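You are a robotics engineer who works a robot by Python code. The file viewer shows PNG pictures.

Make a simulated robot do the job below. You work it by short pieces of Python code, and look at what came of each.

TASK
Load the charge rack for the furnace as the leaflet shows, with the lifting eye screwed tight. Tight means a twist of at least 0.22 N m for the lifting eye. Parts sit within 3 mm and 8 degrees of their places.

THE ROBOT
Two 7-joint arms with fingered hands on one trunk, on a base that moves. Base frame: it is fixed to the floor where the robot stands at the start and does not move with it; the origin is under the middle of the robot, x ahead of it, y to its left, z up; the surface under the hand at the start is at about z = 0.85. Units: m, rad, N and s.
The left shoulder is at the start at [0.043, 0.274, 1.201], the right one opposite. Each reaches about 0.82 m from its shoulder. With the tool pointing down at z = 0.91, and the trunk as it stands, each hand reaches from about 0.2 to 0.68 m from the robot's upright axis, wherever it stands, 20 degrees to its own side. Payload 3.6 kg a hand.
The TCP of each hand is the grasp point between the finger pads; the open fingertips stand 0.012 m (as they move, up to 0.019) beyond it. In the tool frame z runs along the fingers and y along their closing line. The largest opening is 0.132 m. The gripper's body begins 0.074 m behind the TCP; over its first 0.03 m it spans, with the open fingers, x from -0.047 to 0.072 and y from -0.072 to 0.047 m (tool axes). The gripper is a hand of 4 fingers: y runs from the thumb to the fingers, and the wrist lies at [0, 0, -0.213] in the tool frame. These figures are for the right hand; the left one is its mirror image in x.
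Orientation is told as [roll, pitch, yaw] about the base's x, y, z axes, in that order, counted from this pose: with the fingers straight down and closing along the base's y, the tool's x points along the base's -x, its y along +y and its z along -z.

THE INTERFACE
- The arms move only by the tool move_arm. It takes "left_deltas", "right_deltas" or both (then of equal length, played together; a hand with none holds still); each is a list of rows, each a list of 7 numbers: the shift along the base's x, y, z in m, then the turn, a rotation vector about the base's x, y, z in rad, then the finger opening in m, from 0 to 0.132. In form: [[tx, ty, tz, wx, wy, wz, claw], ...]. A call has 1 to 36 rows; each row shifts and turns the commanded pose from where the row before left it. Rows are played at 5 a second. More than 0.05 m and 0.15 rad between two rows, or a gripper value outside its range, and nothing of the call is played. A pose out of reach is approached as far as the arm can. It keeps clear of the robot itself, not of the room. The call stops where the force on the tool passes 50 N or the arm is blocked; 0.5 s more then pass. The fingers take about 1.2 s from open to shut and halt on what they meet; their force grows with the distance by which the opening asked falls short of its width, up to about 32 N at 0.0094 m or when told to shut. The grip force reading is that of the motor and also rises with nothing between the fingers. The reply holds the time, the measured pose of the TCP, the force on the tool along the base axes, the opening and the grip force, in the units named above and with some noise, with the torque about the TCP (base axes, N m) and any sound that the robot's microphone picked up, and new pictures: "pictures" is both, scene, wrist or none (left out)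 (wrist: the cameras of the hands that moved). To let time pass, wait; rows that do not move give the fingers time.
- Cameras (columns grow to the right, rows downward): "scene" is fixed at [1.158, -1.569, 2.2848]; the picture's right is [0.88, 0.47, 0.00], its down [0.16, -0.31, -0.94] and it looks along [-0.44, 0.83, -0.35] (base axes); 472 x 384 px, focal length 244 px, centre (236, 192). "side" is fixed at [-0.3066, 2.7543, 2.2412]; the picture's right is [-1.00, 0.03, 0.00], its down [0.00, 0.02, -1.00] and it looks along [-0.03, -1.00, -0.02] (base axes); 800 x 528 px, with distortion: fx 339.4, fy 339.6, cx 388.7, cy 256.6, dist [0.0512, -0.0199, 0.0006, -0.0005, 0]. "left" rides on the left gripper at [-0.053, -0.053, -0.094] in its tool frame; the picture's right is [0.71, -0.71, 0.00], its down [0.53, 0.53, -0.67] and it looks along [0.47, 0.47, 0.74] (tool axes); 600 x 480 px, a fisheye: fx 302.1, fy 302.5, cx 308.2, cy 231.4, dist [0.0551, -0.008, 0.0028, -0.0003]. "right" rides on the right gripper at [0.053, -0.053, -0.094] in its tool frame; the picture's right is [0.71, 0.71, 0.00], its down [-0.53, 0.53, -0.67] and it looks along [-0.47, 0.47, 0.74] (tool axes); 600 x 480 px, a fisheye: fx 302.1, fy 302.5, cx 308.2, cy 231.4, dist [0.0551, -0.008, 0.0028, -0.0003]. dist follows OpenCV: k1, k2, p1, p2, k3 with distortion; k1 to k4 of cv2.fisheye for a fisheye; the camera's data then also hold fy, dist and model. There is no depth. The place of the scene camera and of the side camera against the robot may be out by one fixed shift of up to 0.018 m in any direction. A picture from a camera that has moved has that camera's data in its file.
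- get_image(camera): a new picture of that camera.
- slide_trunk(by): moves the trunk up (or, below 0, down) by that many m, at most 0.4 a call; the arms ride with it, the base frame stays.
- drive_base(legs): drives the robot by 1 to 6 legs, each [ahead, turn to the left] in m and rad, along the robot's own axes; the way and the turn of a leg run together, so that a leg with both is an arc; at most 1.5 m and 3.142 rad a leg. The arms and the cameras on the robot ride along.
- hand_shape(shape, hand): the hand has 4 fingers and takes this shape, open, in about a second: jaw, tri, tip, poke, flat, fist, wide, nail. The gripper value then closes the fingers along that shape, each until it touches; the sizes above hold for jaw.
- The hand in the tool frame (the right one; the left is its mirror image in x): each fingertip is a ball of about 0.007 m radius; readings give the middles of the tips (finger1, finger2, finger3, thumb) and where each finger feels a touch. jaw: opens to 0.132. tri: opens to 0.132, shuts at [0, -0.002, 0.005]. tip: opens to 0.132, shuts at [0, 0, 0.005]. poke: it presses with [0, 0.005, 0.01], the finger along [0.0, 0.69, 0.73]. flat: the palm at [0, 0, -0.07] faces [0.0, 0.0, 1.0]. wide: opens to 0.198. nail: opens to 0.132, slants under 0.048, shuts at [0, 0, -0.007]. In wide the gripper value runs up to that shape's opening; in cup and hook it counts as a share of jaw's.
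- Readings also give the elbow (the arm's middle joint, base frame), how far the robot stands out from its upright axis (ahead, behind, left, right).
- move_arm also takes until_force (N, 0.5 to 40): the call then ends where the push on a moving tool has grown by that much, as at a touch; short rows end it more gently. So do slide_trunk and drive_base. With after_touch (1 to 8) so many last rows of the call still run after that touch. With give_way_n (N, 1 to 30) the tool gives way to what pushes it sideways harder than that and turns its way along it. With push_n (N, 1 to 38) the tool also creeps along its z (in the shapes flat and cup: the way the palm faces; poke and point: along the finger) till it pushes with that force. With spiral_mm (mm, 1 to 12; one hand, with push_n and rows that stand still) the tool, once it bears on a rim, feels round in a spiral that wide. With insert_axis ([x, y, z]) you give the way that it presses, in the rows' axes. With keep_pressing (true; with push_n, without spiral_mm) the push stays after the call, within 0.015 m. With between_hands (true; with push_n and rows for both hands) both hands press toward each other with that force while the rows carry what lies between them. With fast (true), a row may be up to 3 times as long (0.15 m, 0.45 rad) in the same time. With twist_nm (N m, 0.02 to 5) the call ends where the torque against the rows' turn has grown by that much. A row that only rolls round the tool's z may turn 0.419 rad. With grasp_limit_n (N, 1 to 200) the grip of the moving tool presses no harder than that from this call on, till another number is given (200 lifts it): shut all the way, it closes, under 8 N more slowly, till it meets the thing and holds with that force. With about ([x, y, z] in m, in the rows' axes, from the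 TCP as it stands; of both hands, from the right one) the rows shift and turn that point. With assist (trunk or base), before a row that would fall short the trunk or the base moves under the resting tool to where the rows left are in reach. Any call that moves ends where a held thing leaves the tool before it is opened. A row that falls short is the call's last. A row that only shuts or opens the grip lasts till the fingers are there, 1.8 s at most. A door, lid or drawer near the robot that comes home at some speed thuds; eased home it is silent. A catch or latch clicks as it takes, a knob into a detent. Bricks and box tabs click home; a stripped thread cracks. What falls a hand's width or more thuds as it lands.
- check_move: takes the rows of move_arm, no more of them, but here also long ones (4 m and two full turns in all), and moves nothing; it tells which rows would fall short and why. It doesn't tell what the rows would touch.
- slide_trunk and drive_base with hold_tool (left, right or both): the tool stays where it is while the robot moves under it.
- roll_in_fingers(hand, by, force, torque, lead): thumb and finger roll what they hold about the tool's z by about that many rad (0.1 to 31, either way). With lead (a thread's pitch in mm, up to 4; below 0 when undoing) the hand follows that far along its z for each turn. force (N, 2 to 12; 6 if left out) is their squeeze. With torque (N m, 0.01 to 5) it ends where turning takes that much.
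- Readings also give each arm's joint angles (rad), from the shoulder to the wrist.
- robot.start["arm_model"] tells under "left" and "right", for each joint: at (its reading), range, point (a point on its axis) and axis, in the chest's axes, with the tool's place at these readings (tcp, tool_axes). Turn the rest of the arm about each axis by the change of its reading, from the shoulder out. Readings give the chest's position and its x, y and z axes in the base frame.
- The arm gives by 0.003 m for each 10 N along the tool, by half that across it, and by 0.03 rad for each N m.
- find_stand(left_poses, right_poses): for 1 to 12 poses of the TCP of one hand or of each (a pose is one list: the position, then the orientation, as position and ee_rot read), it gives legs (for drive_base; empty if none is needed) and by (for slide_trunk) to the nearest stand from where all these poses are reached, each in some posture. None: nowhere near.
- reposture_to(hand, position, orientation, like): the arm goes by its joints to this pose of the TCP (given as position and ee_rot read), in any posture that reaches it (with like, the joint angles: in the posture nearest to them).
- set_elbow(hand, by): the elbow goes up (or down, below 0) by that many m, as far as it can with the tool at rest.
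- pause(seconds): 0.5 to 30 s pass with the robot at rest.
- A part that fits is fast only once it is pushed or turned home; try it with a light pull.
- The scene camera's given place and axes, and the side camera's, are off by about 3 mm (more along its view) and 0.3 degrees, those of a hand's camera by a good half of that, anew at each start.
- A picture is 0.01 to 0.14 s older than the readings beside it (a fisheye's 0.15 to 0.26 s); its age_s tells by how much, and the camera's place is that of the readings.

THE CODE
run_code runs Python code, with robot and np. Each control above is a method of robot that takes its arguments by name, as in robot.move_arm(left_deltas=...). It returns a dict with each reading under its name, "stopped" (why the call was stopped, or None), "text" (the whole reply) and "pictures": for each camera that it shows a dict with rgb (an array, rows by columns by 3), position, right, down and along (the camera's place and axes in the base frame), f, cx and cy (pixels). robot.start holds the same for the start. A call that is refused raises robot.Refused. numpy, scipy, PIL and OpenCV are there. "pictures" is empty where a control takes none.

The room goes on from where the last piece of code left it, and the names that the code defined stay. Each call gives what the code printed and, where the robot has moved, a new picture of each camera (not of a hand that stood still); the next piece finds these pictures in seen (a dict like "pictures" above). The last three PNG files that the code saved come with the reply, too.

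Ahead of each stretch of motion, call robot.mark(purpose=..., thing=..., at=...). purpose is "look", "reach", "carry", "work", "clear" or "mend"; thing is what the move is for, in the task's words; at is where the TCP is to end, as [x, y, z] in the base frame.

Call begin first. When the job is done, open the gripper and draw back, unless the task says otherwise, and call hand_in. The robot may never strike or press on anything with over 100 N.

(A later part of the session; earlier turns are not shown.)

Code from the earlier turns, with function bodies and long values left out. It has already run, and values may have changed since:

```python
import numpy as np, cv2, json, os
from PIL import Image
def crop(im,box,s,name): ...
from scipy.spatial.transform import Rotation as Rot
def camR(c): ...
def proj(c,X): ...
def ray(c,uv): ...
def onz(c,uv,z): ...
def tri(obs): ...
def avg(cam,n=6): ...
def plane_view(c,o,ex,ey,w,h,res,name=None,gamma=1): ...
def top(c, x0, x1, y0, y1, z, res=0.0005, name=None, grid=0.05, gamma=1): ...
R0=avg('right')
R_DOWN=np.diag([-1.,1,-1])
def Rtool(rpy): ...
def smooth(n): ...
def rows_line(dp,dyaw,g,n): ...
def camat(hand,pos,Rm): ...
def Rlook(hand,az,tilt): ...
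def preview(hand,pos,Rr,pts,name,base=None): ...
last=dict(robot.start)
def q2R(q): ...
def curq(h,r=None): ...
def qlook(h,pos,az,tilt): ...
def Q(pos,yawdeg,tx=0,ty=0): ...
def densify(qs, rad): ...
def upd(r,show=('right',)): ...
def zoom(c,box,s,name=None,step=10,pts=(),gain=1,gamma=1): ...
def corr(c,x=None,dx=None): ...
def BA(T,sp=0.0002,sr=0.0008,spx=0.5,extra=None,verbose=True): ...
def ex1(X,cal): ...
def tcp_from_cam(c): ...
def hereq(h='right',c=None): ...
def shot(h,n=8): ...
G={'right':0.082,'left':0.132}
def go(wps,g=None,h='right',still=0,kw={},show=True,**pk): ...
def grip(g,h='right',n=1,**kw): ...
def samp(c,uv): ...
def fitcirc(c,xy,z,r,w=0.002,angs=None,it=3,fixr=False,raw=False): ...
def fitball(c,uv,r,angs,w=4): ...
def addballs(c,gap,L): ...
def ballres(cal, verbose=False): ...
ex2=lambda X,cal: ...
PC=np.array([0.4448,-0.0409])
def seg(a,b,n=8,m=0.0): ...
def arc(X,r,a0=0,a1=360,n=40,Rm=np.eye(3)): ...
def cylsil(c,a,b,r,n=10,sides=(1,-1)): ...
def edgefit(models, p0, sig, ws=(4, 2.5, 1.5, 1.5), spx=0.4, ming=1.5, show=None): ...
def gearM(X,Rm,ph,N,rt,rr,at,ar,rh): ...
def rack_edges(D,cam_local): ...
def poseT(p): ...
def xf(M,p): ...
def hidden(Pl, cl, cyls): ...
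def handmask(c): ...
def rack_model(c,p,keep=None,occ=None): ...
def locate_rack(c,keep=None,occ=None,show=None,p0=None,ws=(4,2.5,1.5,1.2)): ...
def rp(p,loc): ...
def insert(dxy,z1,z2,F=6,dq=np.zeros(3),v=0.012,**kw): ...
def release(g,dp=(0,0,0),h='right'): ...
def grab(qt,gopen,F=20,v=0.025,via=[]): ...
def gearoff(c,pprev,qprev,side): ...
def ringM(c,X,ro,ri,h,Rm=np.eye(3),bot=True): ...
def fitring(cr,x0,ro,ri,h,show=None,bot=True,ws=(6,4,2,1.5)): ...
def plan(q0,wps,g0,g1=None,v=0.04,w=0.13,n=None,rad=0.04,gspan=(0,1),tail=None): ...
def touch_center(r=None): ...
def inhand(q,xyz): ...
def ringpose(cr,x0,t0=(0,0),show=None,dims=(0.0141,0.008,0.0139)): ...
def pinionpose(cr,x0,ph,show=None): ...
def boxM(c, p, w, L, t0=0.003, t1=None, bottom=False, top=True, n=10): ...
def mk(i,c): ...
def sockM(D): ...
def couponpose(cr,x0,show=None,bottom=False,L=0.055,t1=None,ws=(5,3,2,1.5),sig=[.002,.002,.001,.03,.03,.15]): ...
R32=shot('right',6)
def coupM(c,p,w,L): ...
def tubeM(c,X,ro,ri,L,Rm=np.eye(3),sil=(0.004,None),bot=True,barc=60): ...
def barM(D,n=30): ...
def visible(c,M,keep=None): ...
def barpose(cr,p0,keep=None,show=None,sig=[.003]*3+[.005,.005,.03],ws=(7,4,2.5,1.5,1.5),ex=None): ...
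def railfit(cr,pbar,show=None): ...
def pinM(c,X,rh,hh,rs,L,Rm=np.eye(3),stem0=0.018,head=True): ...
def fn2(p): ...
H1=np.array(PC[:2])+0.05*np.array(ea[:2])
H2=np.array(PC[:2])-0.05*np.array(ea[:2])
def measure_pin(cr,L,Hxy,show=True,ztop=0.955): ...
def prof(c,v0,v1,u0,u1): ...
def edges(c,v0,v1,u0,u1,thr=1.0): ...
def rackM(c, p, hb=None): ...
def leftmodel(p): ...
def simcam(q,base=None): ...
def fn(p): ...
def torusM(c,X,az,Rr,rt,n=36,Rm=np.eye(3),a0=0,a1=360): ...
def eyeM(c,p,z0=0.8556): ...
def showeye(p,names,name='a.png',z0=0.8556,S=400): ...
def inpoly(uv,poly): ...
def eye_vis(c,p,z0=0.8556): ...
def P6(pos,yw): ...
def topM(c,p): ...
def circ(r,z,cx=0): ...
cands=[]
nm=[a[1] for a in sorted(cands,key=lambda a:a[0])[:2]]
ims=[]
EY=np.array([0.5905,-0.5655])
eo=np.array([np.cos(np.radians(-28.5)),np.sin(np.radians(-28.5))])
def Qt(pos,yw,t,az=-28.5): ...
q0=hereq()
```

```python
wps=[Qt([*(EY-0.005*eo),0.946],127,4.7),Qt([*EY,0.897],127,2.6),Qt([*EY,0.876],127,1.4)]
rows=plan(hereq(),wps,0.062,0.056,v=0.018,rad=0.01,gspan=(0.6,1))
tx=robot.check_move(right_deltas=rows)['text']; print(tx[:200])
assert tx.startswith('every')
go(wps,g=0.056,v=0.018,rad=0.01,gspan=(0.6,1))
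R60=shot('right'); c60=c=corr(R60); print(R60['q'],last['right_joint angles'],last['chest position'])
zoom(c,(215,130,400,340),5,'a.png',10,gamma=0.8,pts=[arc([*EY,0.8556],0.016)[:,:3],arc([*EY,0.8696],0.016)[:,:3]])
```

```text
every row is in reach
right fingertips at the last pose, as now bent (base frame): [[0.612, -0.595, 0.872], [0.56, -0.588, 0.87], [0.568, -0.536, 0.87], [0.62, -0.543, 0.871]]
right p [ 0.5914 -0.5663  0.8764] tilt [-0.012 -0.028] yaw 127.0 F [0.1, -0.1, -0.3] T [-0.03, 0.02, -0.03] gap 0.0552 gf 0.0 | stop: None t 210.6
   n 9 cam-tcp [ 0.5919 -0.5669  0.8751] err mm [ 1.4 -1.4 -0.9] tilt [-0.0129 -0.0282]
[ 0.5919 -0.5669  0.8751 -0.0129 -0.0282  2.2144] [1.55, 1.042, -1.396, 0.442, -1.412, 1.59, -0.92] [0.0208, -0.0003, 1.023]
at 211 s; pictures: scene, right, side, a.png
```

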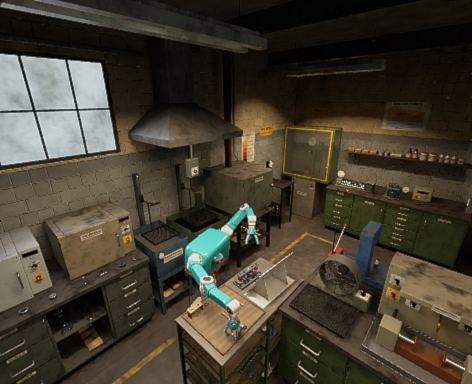

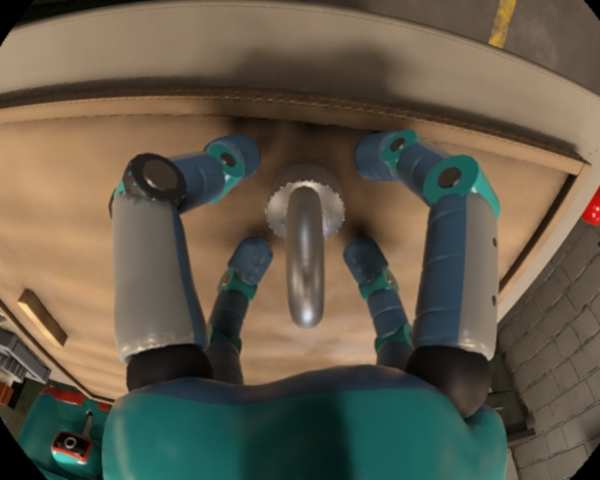

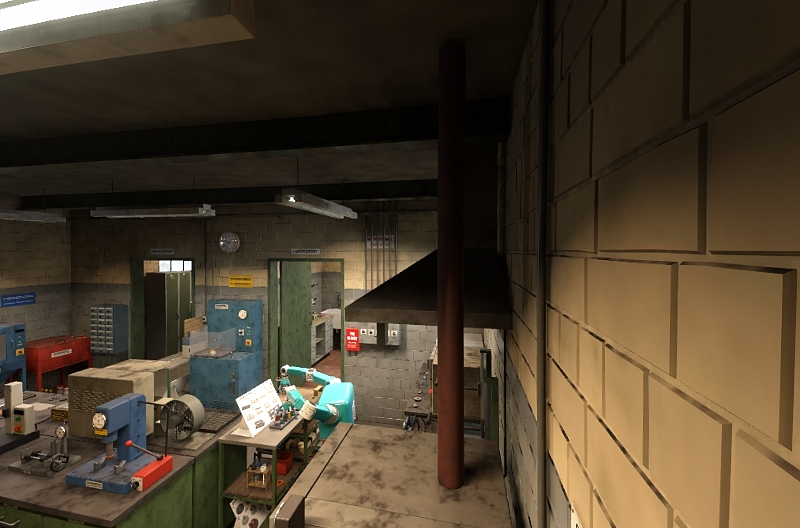

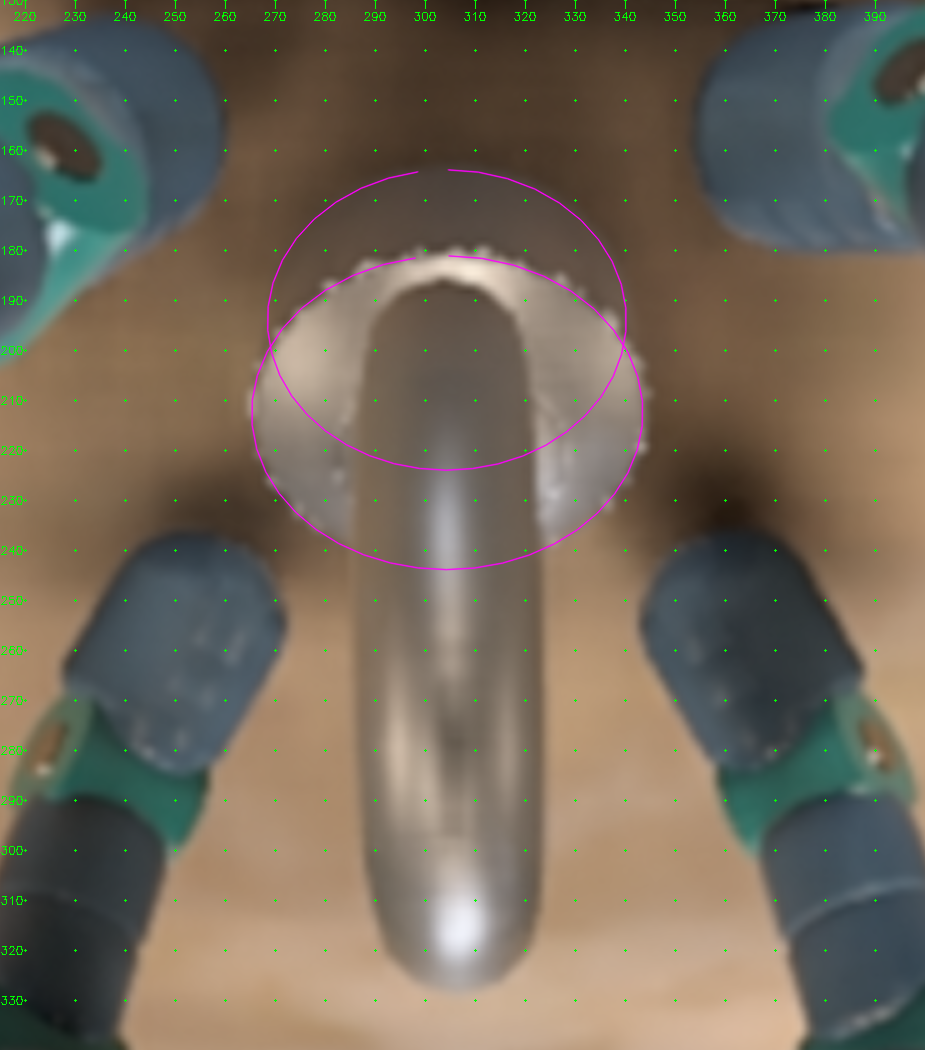

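```python
c=c60
def eyeFit(c,p):
    x,y,z0,az,rc,hc,zc,Rr,rt=p; X=np.array([x,y,z0]); v=np.asarray(c['position'])-X; a=np.degrees(np.arctan2(v[1],v[0]))
    u=np.array([np.cos(az),np.sin(az),0])
    T=torusM(c,X+[0,0,zc],az,Rr,rt,n=14,a0=10,a1=130)
    # ends of the ring as seen edge-on
    C=X+[0,0,zc]; w=C-np.asarray(c['position']); D=np.linalg.norm(w); w/=D; s=np.cross(u,[0,0,1.]); n=np.cross(w,s); n/=np.linalg.norm(n); R=Rr+rt; k=R/D
    ends=np.array([np.r_[C+R*(-k*w+sg*np.sqrt(1-k*k)*n),s] for sg in(1,-1)]*3)
    return np.vstack([T,ends,arc(X+[0,0,hc],rc,a-140,a+140,40),arc(X,rc,a-70,a+70,14)])
p0=[0.5905,-0.5655,0.8556,np.radians(-7.5),0.016,0.014,0.039,0.0188,0.0053]
pf,sd,rms=edgefit([(c,lambda p:eyeFit(c,p))],p0,[.002,.002,.001,.03,.0003,.001,.002,.0005,.0003],ws=(3,2,1.5,1.5),ming=0.6,show=['a.png'])
print(np.round(pf,4),np.degrees(pf[3]),np.round(sd*1e3,2),rms,'rel',pf[:3]-R60['q'][:3]); PE=pf.copy()
```

```text
[ 0.5908 -0.5658  0.8554 -0.1339  0.0159  0.0145  0.039   0.0186  0.0054] -7.674359152119861 [0.56 0.09 0.85 3.25 0.13 0.25 0.7  0.48 0.05] 0.28033543135051037 rel [-0.0011  0.0011 -0.0197]
at 211 s; pictures: a.png
```

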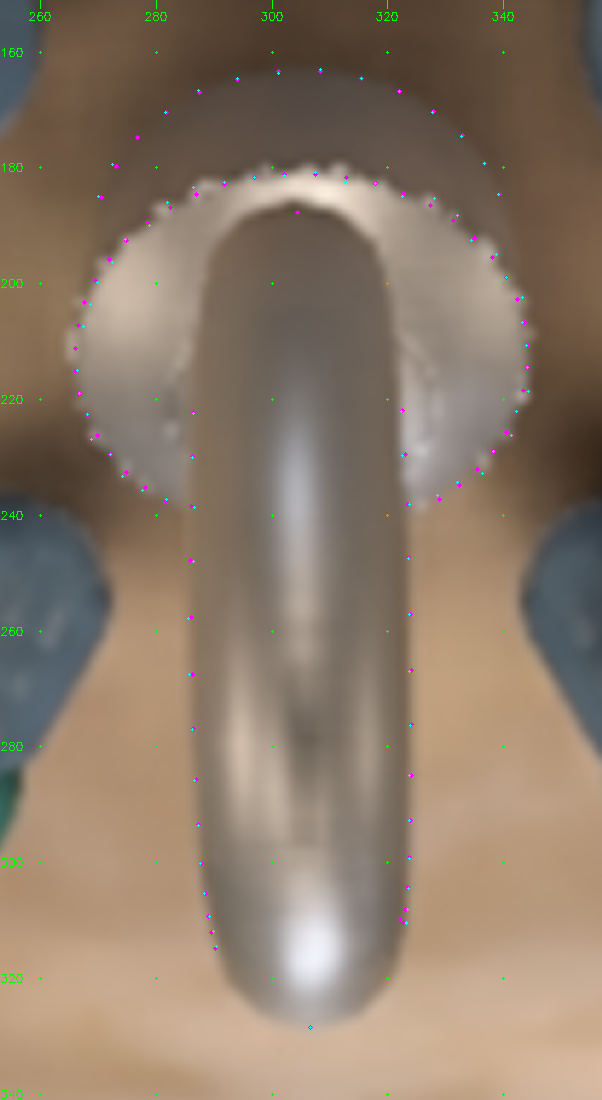

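```python
rows=[[-0.0008,0.0007,-0.0032,0.004,0.010,0,0.050],[-0.0004,0.0004,-0.0018,0.002,0.005,0,0.044],[0,0,0,0,0,0,0.042],[0,0,0,0,0,0,0.0]]
tx=robot.check_move(right_deltas=rows)['text']; print(tx[:100]); assert tx.startswith('every')
r=upd(robot.move_arm(right_deltas=rows,grasp_limit_n=16)); G['right']=0.0
print(r['right_fingertips'],r.get('right_touch'))
R61=shot('right'); c61=c=corr(R61); print(R61['q'])
zoom(c,(215,130,400,350),5,'a.png',10,gamma=0.8)
```

```text
every row is in reach
right fingertips at the last pose, as now bent (base frame): [[0.61, -0.592, 0
right p [ 0.5887 -0.5648  0.8718] tilt [-0.006 -0.006] yaw 126.8 F [0.9, 0.2, 0.0] T [0.0, 0.01, -0.01] gap 0.0387 gf 12.1 | stop: None t 212.0
[[0.0209, -0.0003, 0.0029], [-0.0001, 0.019, 0.0017], [-0.0189, 0.0004, 0.002], [0.0002, -0.0226, 0.0029]] [[0.0171, -0.0024, 0.0036], [0.001, 0.0139, 0.0018], [-0.015, -0.0002, 0.0024], [0.0012, -0.0176, 0.0027]]
[ 0.589  -0.5651  0.8707 -0.007  -0.0076  2.2132]
at 212 s; pictures: scene, right, side, a.png
```

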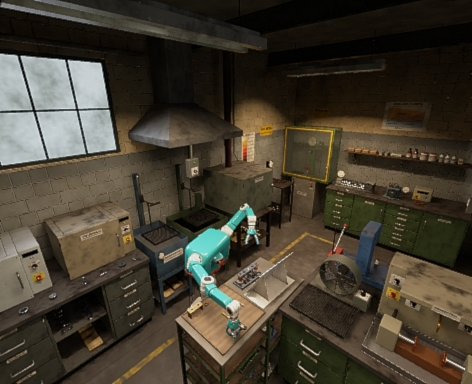

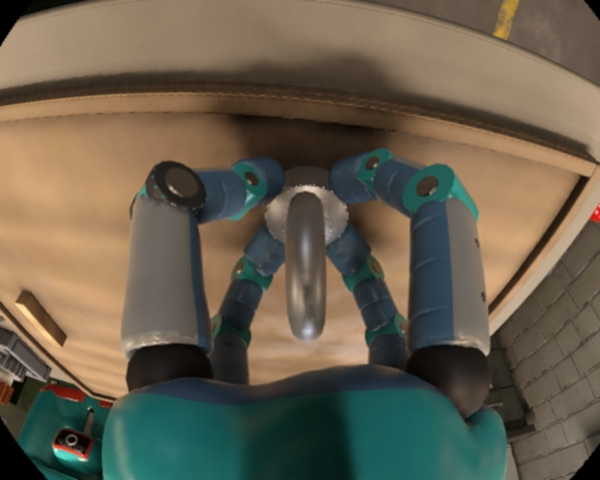

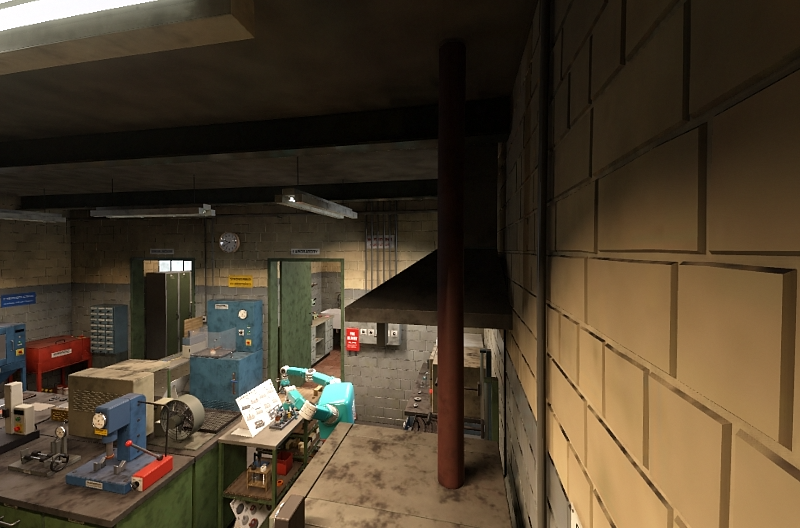

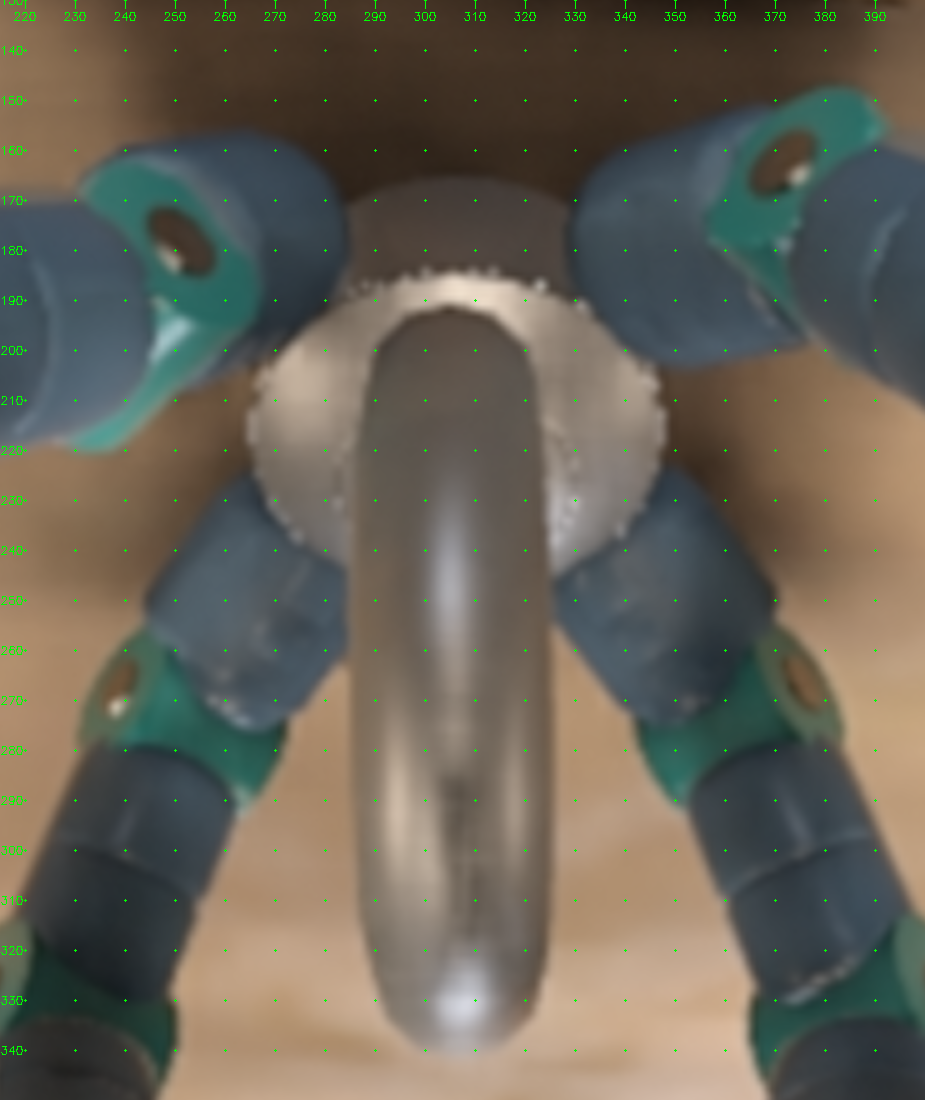

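```python
R62=shot('right'); c62=c=corr(R62); print(R62['q'])
def eyeFit2(c,p):
    x,y,z0,az,tx,ty=p; rc,hc,zc,Rr,rt=0.016,0.0145,0.039,0.019,0.0054
    Rm=Rot.from_rotvec([tx,ty,0]).as_matrix(); X=np.array([x,y,z0]); v=np.asarray(c['position'])-X; a=np.degrees(np.arctan2(v[1],v[0])); w_=Rm[:,2]
    u=Rm@np.array([np.cos(az),np.sin(az),0])
    T=torusM(c,X+zc*w_,az,Rr,rt,n=14,a0=10,a1=130,Rm=Rm)
    C=X+zc*w_; w=C-np.asarray(c['position']); D=np.linalg.norm(w); w/=D; s=np.cross(u,w_); n=np.cross(w,s); n/=np.linalg.norm(n); R=Rr+rt; k=R/D
    ends=np.array([np.r_[C+R*(-k*w+sg*np.sqrt(1-k*k)*n),s] for sg in(1,-1)]*3)
    return np.vstack([T,ends,arc(X+hc*w_,rc,a-140,a+140,40,Rm),arc(X,rc,a-30,a+30,10,Rm)])
for cc,qq in((c60,R60['q']),(c62,R62['q'])):
    pf,sd,rms=edgefit([(cc,lambda p:eyeFit2(cc,p))],[0.5908,-0.5658,0.8555,np.radians(-7.6),0,0],[.002,.002,.002,.03,.02,.02],ws=(3,2,1.5,1.5),ming=0.6,show=['a.png'])
    Rt=q2R(qq).as_matrix()@R_DOWN
    print(np.round(pf,4),np.round(sd*1e3,2),rms,'base in tool',np.round((pf[:3]-qq[:3])@Rt*1e3,1))
tips=[inhand(R62['q'],t) for t in last['right_fingertips']]
pts=[]
for t in tips:
    v=t-c['position']; v/=np.linalg.norm(v); a=np.cross(v,[0,0,1.]); a/=np.linalg.norm(a); b=np.cross(v,a)
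    th=np.linspace(0,2*np.pi,40)[:,None]; pts.append(t+0.0078*(np.cos(th)*a+np.sin(th)*b))
zoom(c,(225,130,390,290),6,'b.png',10,pts=pts,gamma=0.75)
r=robot.check_move(right_deltas=[[0,0,0.001,0,0,0,0]]); print(r['text']); print([ (k,r[k]) for k in r if k.startswith('right')])
```

```text
[ 0.589  -0.5651  0.8707 -0.007  -0.0076  2.2132]
[ 0.5903 -0.5658  0.855  -0.13    0.0014  0.0129] [0.12 0.07 0.14 3.36 1.55 4.25] 0.2377379149412081 base in tool [-2.4  0.9 20. ]
[ 0.5887 -0.5646  0.8553 -0.1088  0.0288  0.0106] [0.1  0.09 0.13 2.62 2.09 3.43] 0.19140083445894032 base in tool [-0.8 -0.1 15.4]
every row is in reach
right fingertips at the last pose, as now bent (base frame): [[0.601, -0.581, 0.869], [0.573, -0.576, 0.87], [0.577, -0.549, 0.87], [0.606, -0.551, 0.869]]
[('right fingertips at the last pose, as now bent (base frame)', [[0.601, -0.581, 0.869], [0.573, -0.576, 0.87], [0.577, -0.549, 0.87], [0.606, -0.551, 0.869]])]
at 212 s; pictures: scene, side, a.png, b.png
```

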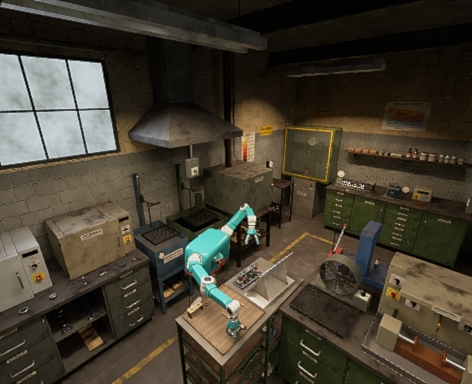

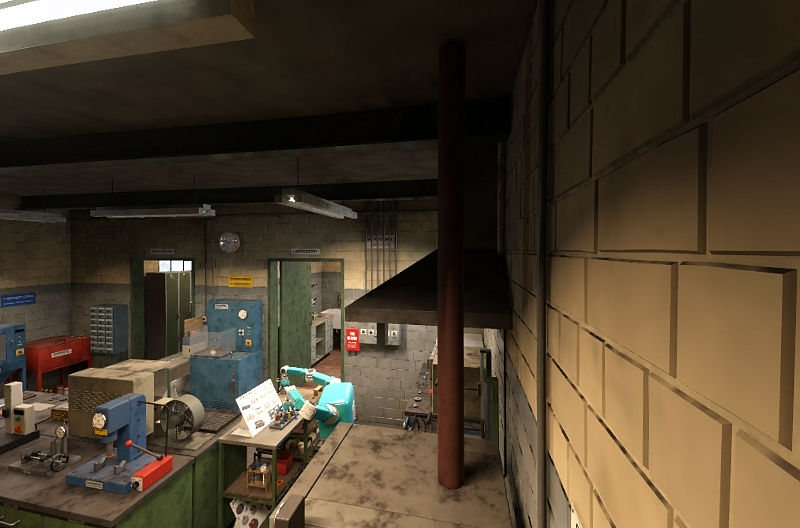

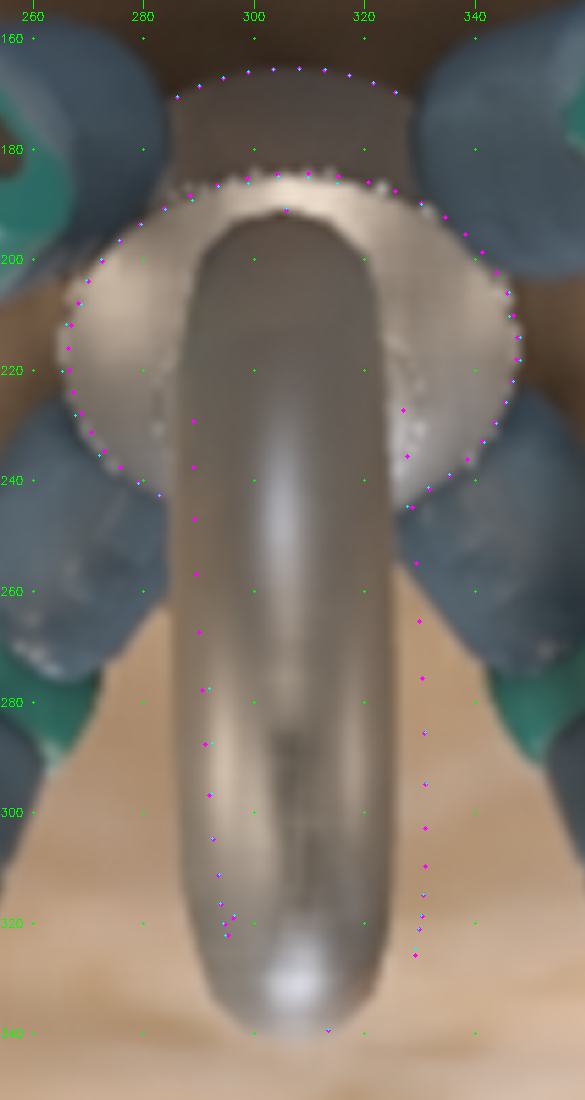

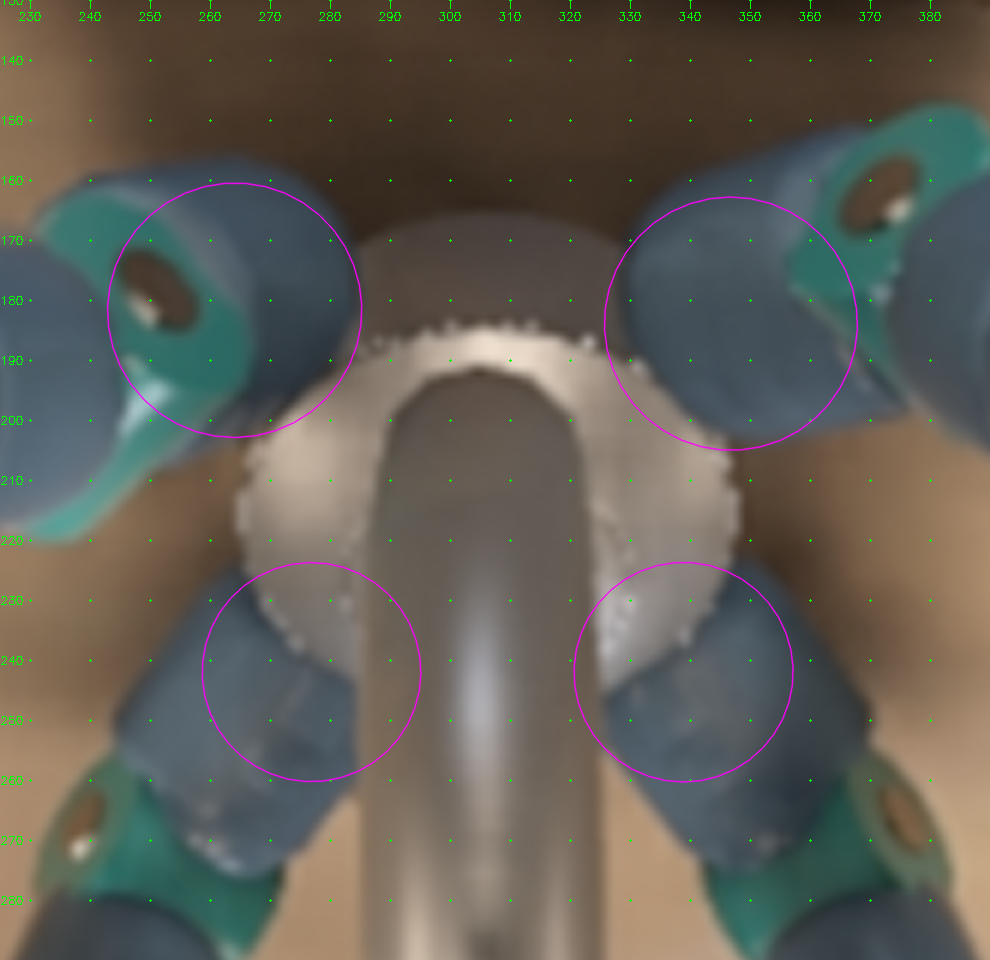

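```python
r=upd(robot.pause(seconds=0.5)); print(r['right_fingertips'],r.get('right_touch'))
R62=shot('right'); c62=c=corr(R62); print(R62['q'])
tips=[inhand(R62['q'],t) for t in last['right_fingertips']]
pts=[]
for t in tips:
    v=t-c['position']; v/=np.linalg.norm(v); a=np.cross(v,[0,0,1.]); a/=np.linalg.norm(a); b=np.cross(v,a)
    th=np.linspace(0,2*np.pi,40)[:,None]; pts.append(t+0.0078*(np.cos(th)*a+np.sin(th)*b))
zoom(c,(225,130,390,350),5,'b.png',10,pts=pts,gamma=0.75)
```

```text
right p [ 0.5887 -0.5648  0.872 ] tilt [-0.006 -0.006] yaw 126.8 F [-0.4, -0.4, -0.5] T [-0.01, -0.03, -0.02] gap 0.0372 gf 14.2 | stop: None t 212.5
[[0.0209, -0.0003, 0.0029], [-0.0001, 0.019, 0.0017], [-0.0185, 0.0003, 0.0037], [0.0002, -0.0226, 0.0029]] [[0.0165, -0.001, 0.0032], [0.0013, 0.0138, 0.0018], [-0.015, -0.0012, 0.0036], [0.0013, -0.0175, 0.0035]]
[ 0.589  -0.5651  0.8709 -0.0068 -0.0078  2.2133]
at 213 s; pictures: scene, side, b.png
```

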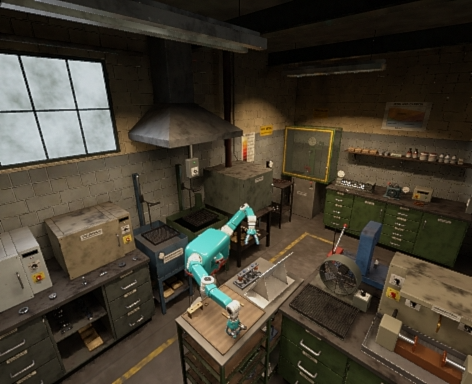

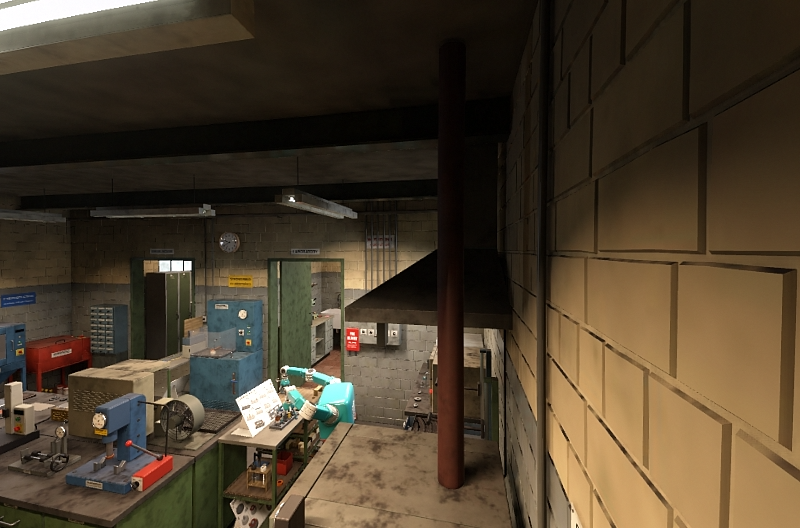

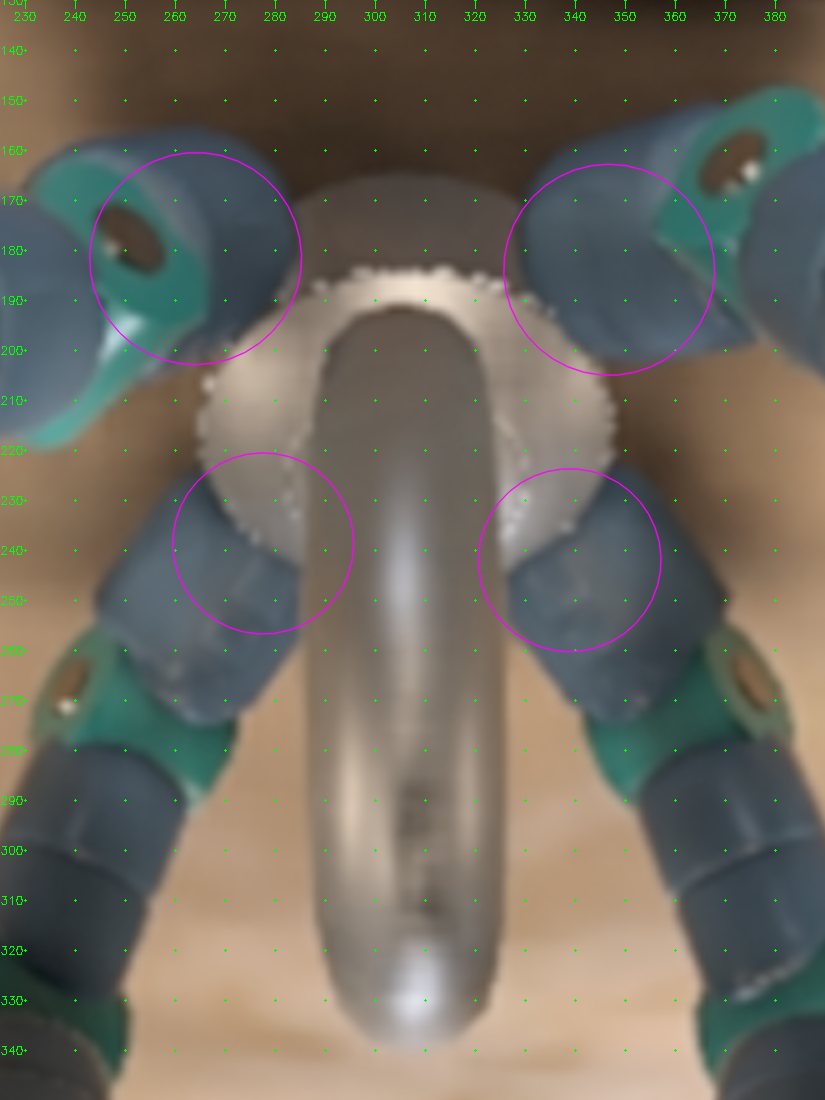

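```python
robot.mark(purpose='carry',thing='lifting eye',at=[float(PC[0]),float(PC[1]),0.98])
q=hereq()
wps=[np.r_[q[:2]-0.001*eo,0.878,q[3:]],Q([*(q[:2]-0.016*eo),0.893],127)]
rows=plan(q,wps,0.0,v=0.012,rad=0.005); tx=robot.check_move(right_deltas=rows)['text']; print(tx[:100]); assert tx.startswith('every')
r=go(wps,v=0.012,rad=0.005); print(r['right_fingertips'],r.get('right_touch'))
R63=shot('right'); c63=corr(R63)
Image.fromarray(np.hstack([zoom(c62,(235,140,380,350),4,None,10,gamma=0.75),zoom(c63,(235,140,380,350),4,None,10,gamma=0.75)])).save('a.png')
q=R63['q']
def carry(yw): return [Q([0.50,-0.45,0.985],127+(yw-127)*0.25),Q([0.42,-0.28,1.03],127+(yw-127)*0.5),Q([PC[0],PC[1],1.03],yw-6),Q([PC[0],PC[1],1.002],yw)]
for yw in(280,295,305,315,325):
    rows=plan(q,carry(yw),0.0,v=0.04,w=0.14,rad=0.03); print(yw,len(rows),robot.check_move(right_deltas=rows)['text'][:200])
```

```text
every row is in reach
right fingertips at the last pose, as now bent (base frame): [[0.587, -0.574, 
right p [ 0.5742 -0.5554  0.8919] tilt [0. 0.] yaw 127.5 F [0.2, -0.3, -1.0] T [0.01, 0.02, 0.0] gap 0.0374 gf 16.2 | stop: None t 214.8
   n 5 cam-tcp [ 0.5757 -0.5557  0.8911] err mm [ 0.8  1.8 -1.9] tilt [ 0.0002 -0.0002]
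[[0.0209, -0.0003, 0.0029], [-0.0003, 0.0176, 0.0023], [-0.0184, -0.0011, 0.0016], [0.0002, -0.0226, 0.0029]] [[0.0168, -0.0007, 0.0035], [0.0013, 0.0146, 0.0023], [-0.015, -0.0006, 0.0025], [0.0016, -0.0187, 0.0032]]
280 23 every row is in reach
right fingertips at the last pose, as now bent (base frame): [[0.44, -0.021, 1.001], [0.461, -0.039, 1.002], [0.447, -0.061, 1.002], [0.422, -0.046, 1.001]]
295 25 every row is in reach
right fingertips at the last pose, as now bent (base frame): [[0.435, -0.023, 1.001], [0.46, -0.034, 1.002], [0.452, -0.059, 1.002], [0.424, -0.051, 1.001]]
305 27 every row is in reach
right fingertips at the last pose, as now bent (base frame): [[0.432, -0.025, 1.001], [0.458, -0.032, 1.002], [0.455, -0.057, 1.002], [0.426, -0.054, 1.001]]
315 28 every row is in reach
right fingertips at the last pose, as now bent (base frame): [[0.429, -0.027, 1.001], [0.456, -0.029, 1.002], [0.457, -0.055, 1.002], [0.428, -0.057, 1.001]]
325 29 every row is in reach
right fingertips at the last pose, as now bent (base frame): [[0.427, -0.03, 1.001], [0.454, -0.027, 1.002], [0.459, -0.053, 1.002], [0.431, -0.06, 1.001]]
at 215 s; pictures: scene, right, side, a.png
```

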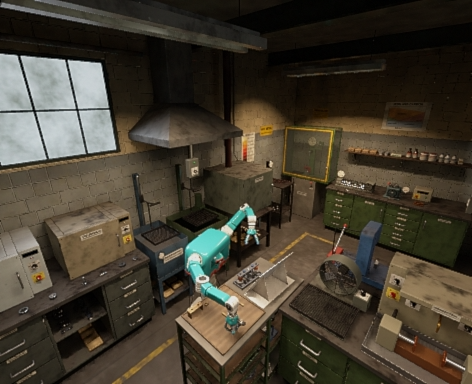

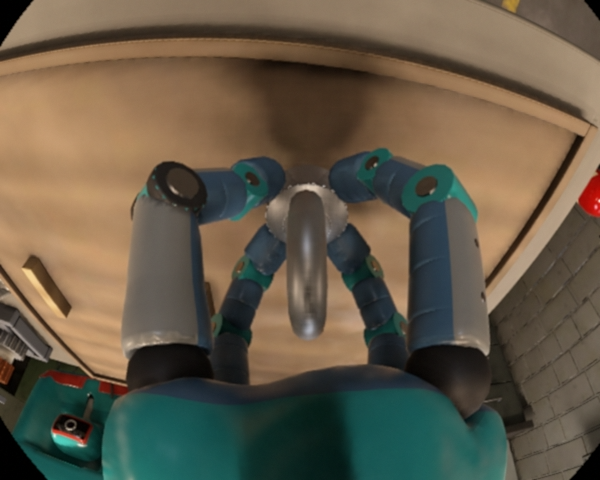

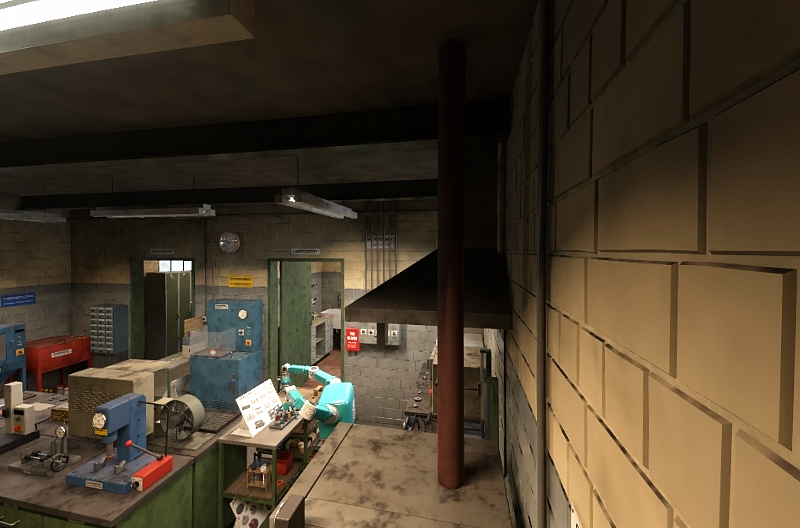

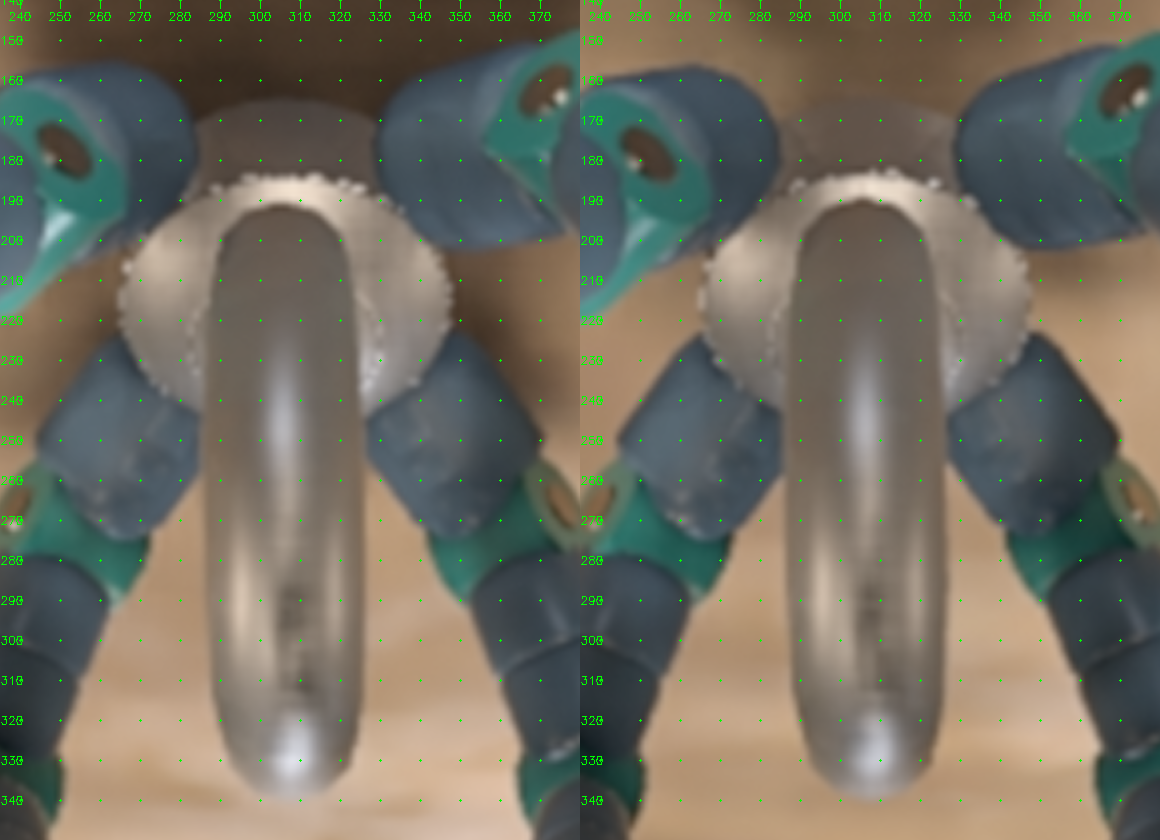

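```python
r=go(carry(310),v=0.04,w=0.14,rad=0.03); print(r['right_fingertips'],r.get('right_touch'),r['right_joint angles'],r['right_elbow'],r["right joints allow a turn about the tool's z of"] if "right joints allow a turn about the tool's z of" in r else '')
R64=shot('right'); c64=c=corr(R64); L32=shot('left'); cl=corr(L32); print(R64['q'],np.degrees(R64['q'][5]))
zoom(c,(200,90,420,270),5,'a.png',10,gamma=0.75,pts=[arc([*PC,0.966],0.005)[:,:3],arc([*H1,0.9695],0.011)[:,:3],arc([*H2,0.9695],0.011)[:,:3]])
zoom(L32,(225,235,330,335),10,'b.png',10,gamma=0.75)
```

```text
right p [ 0.4433 -0.0421  1.0031] tilt [-0.001  0.   ] yaw -50.2 F [-0.4, -0.8, -1.4] T [-0.01, -0.01, 0.0] gap 0.0376 gf 16.5 | stop: None t 221.4
   n 27 cam-tcp [ 0.4434 -0.0428  1.0021] err mm [-1.4 -1.9  0.1] tilt [-0.0014 -0.    ]
[[0.0191, 0.0009, 0.0026], [-0.0003, 0.0176, 0.0023], [-0.0184, -0.0011, 0.0016], [-0.0001, -0.0205, 0.0024]] [[0.0173, -0.0004, 0.0027], [0.0012, 0.0142, 0.0019], [-0.015, -0.0016, 0.002], [0.0013, -0.018, 0.0025]] [1.934, 0.623, -1.178, 1.506, -1.244, 1.761, -2.487] [0.3552, -0.3081, 1.1531] [6.283, -0.524]
[ 0.4434 -0.0428  1.0021 -0.0014 -0.     -0.877 ] -50.249152004745405
at 221 s; pictures: scene, right, side, a.png, b.png
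```

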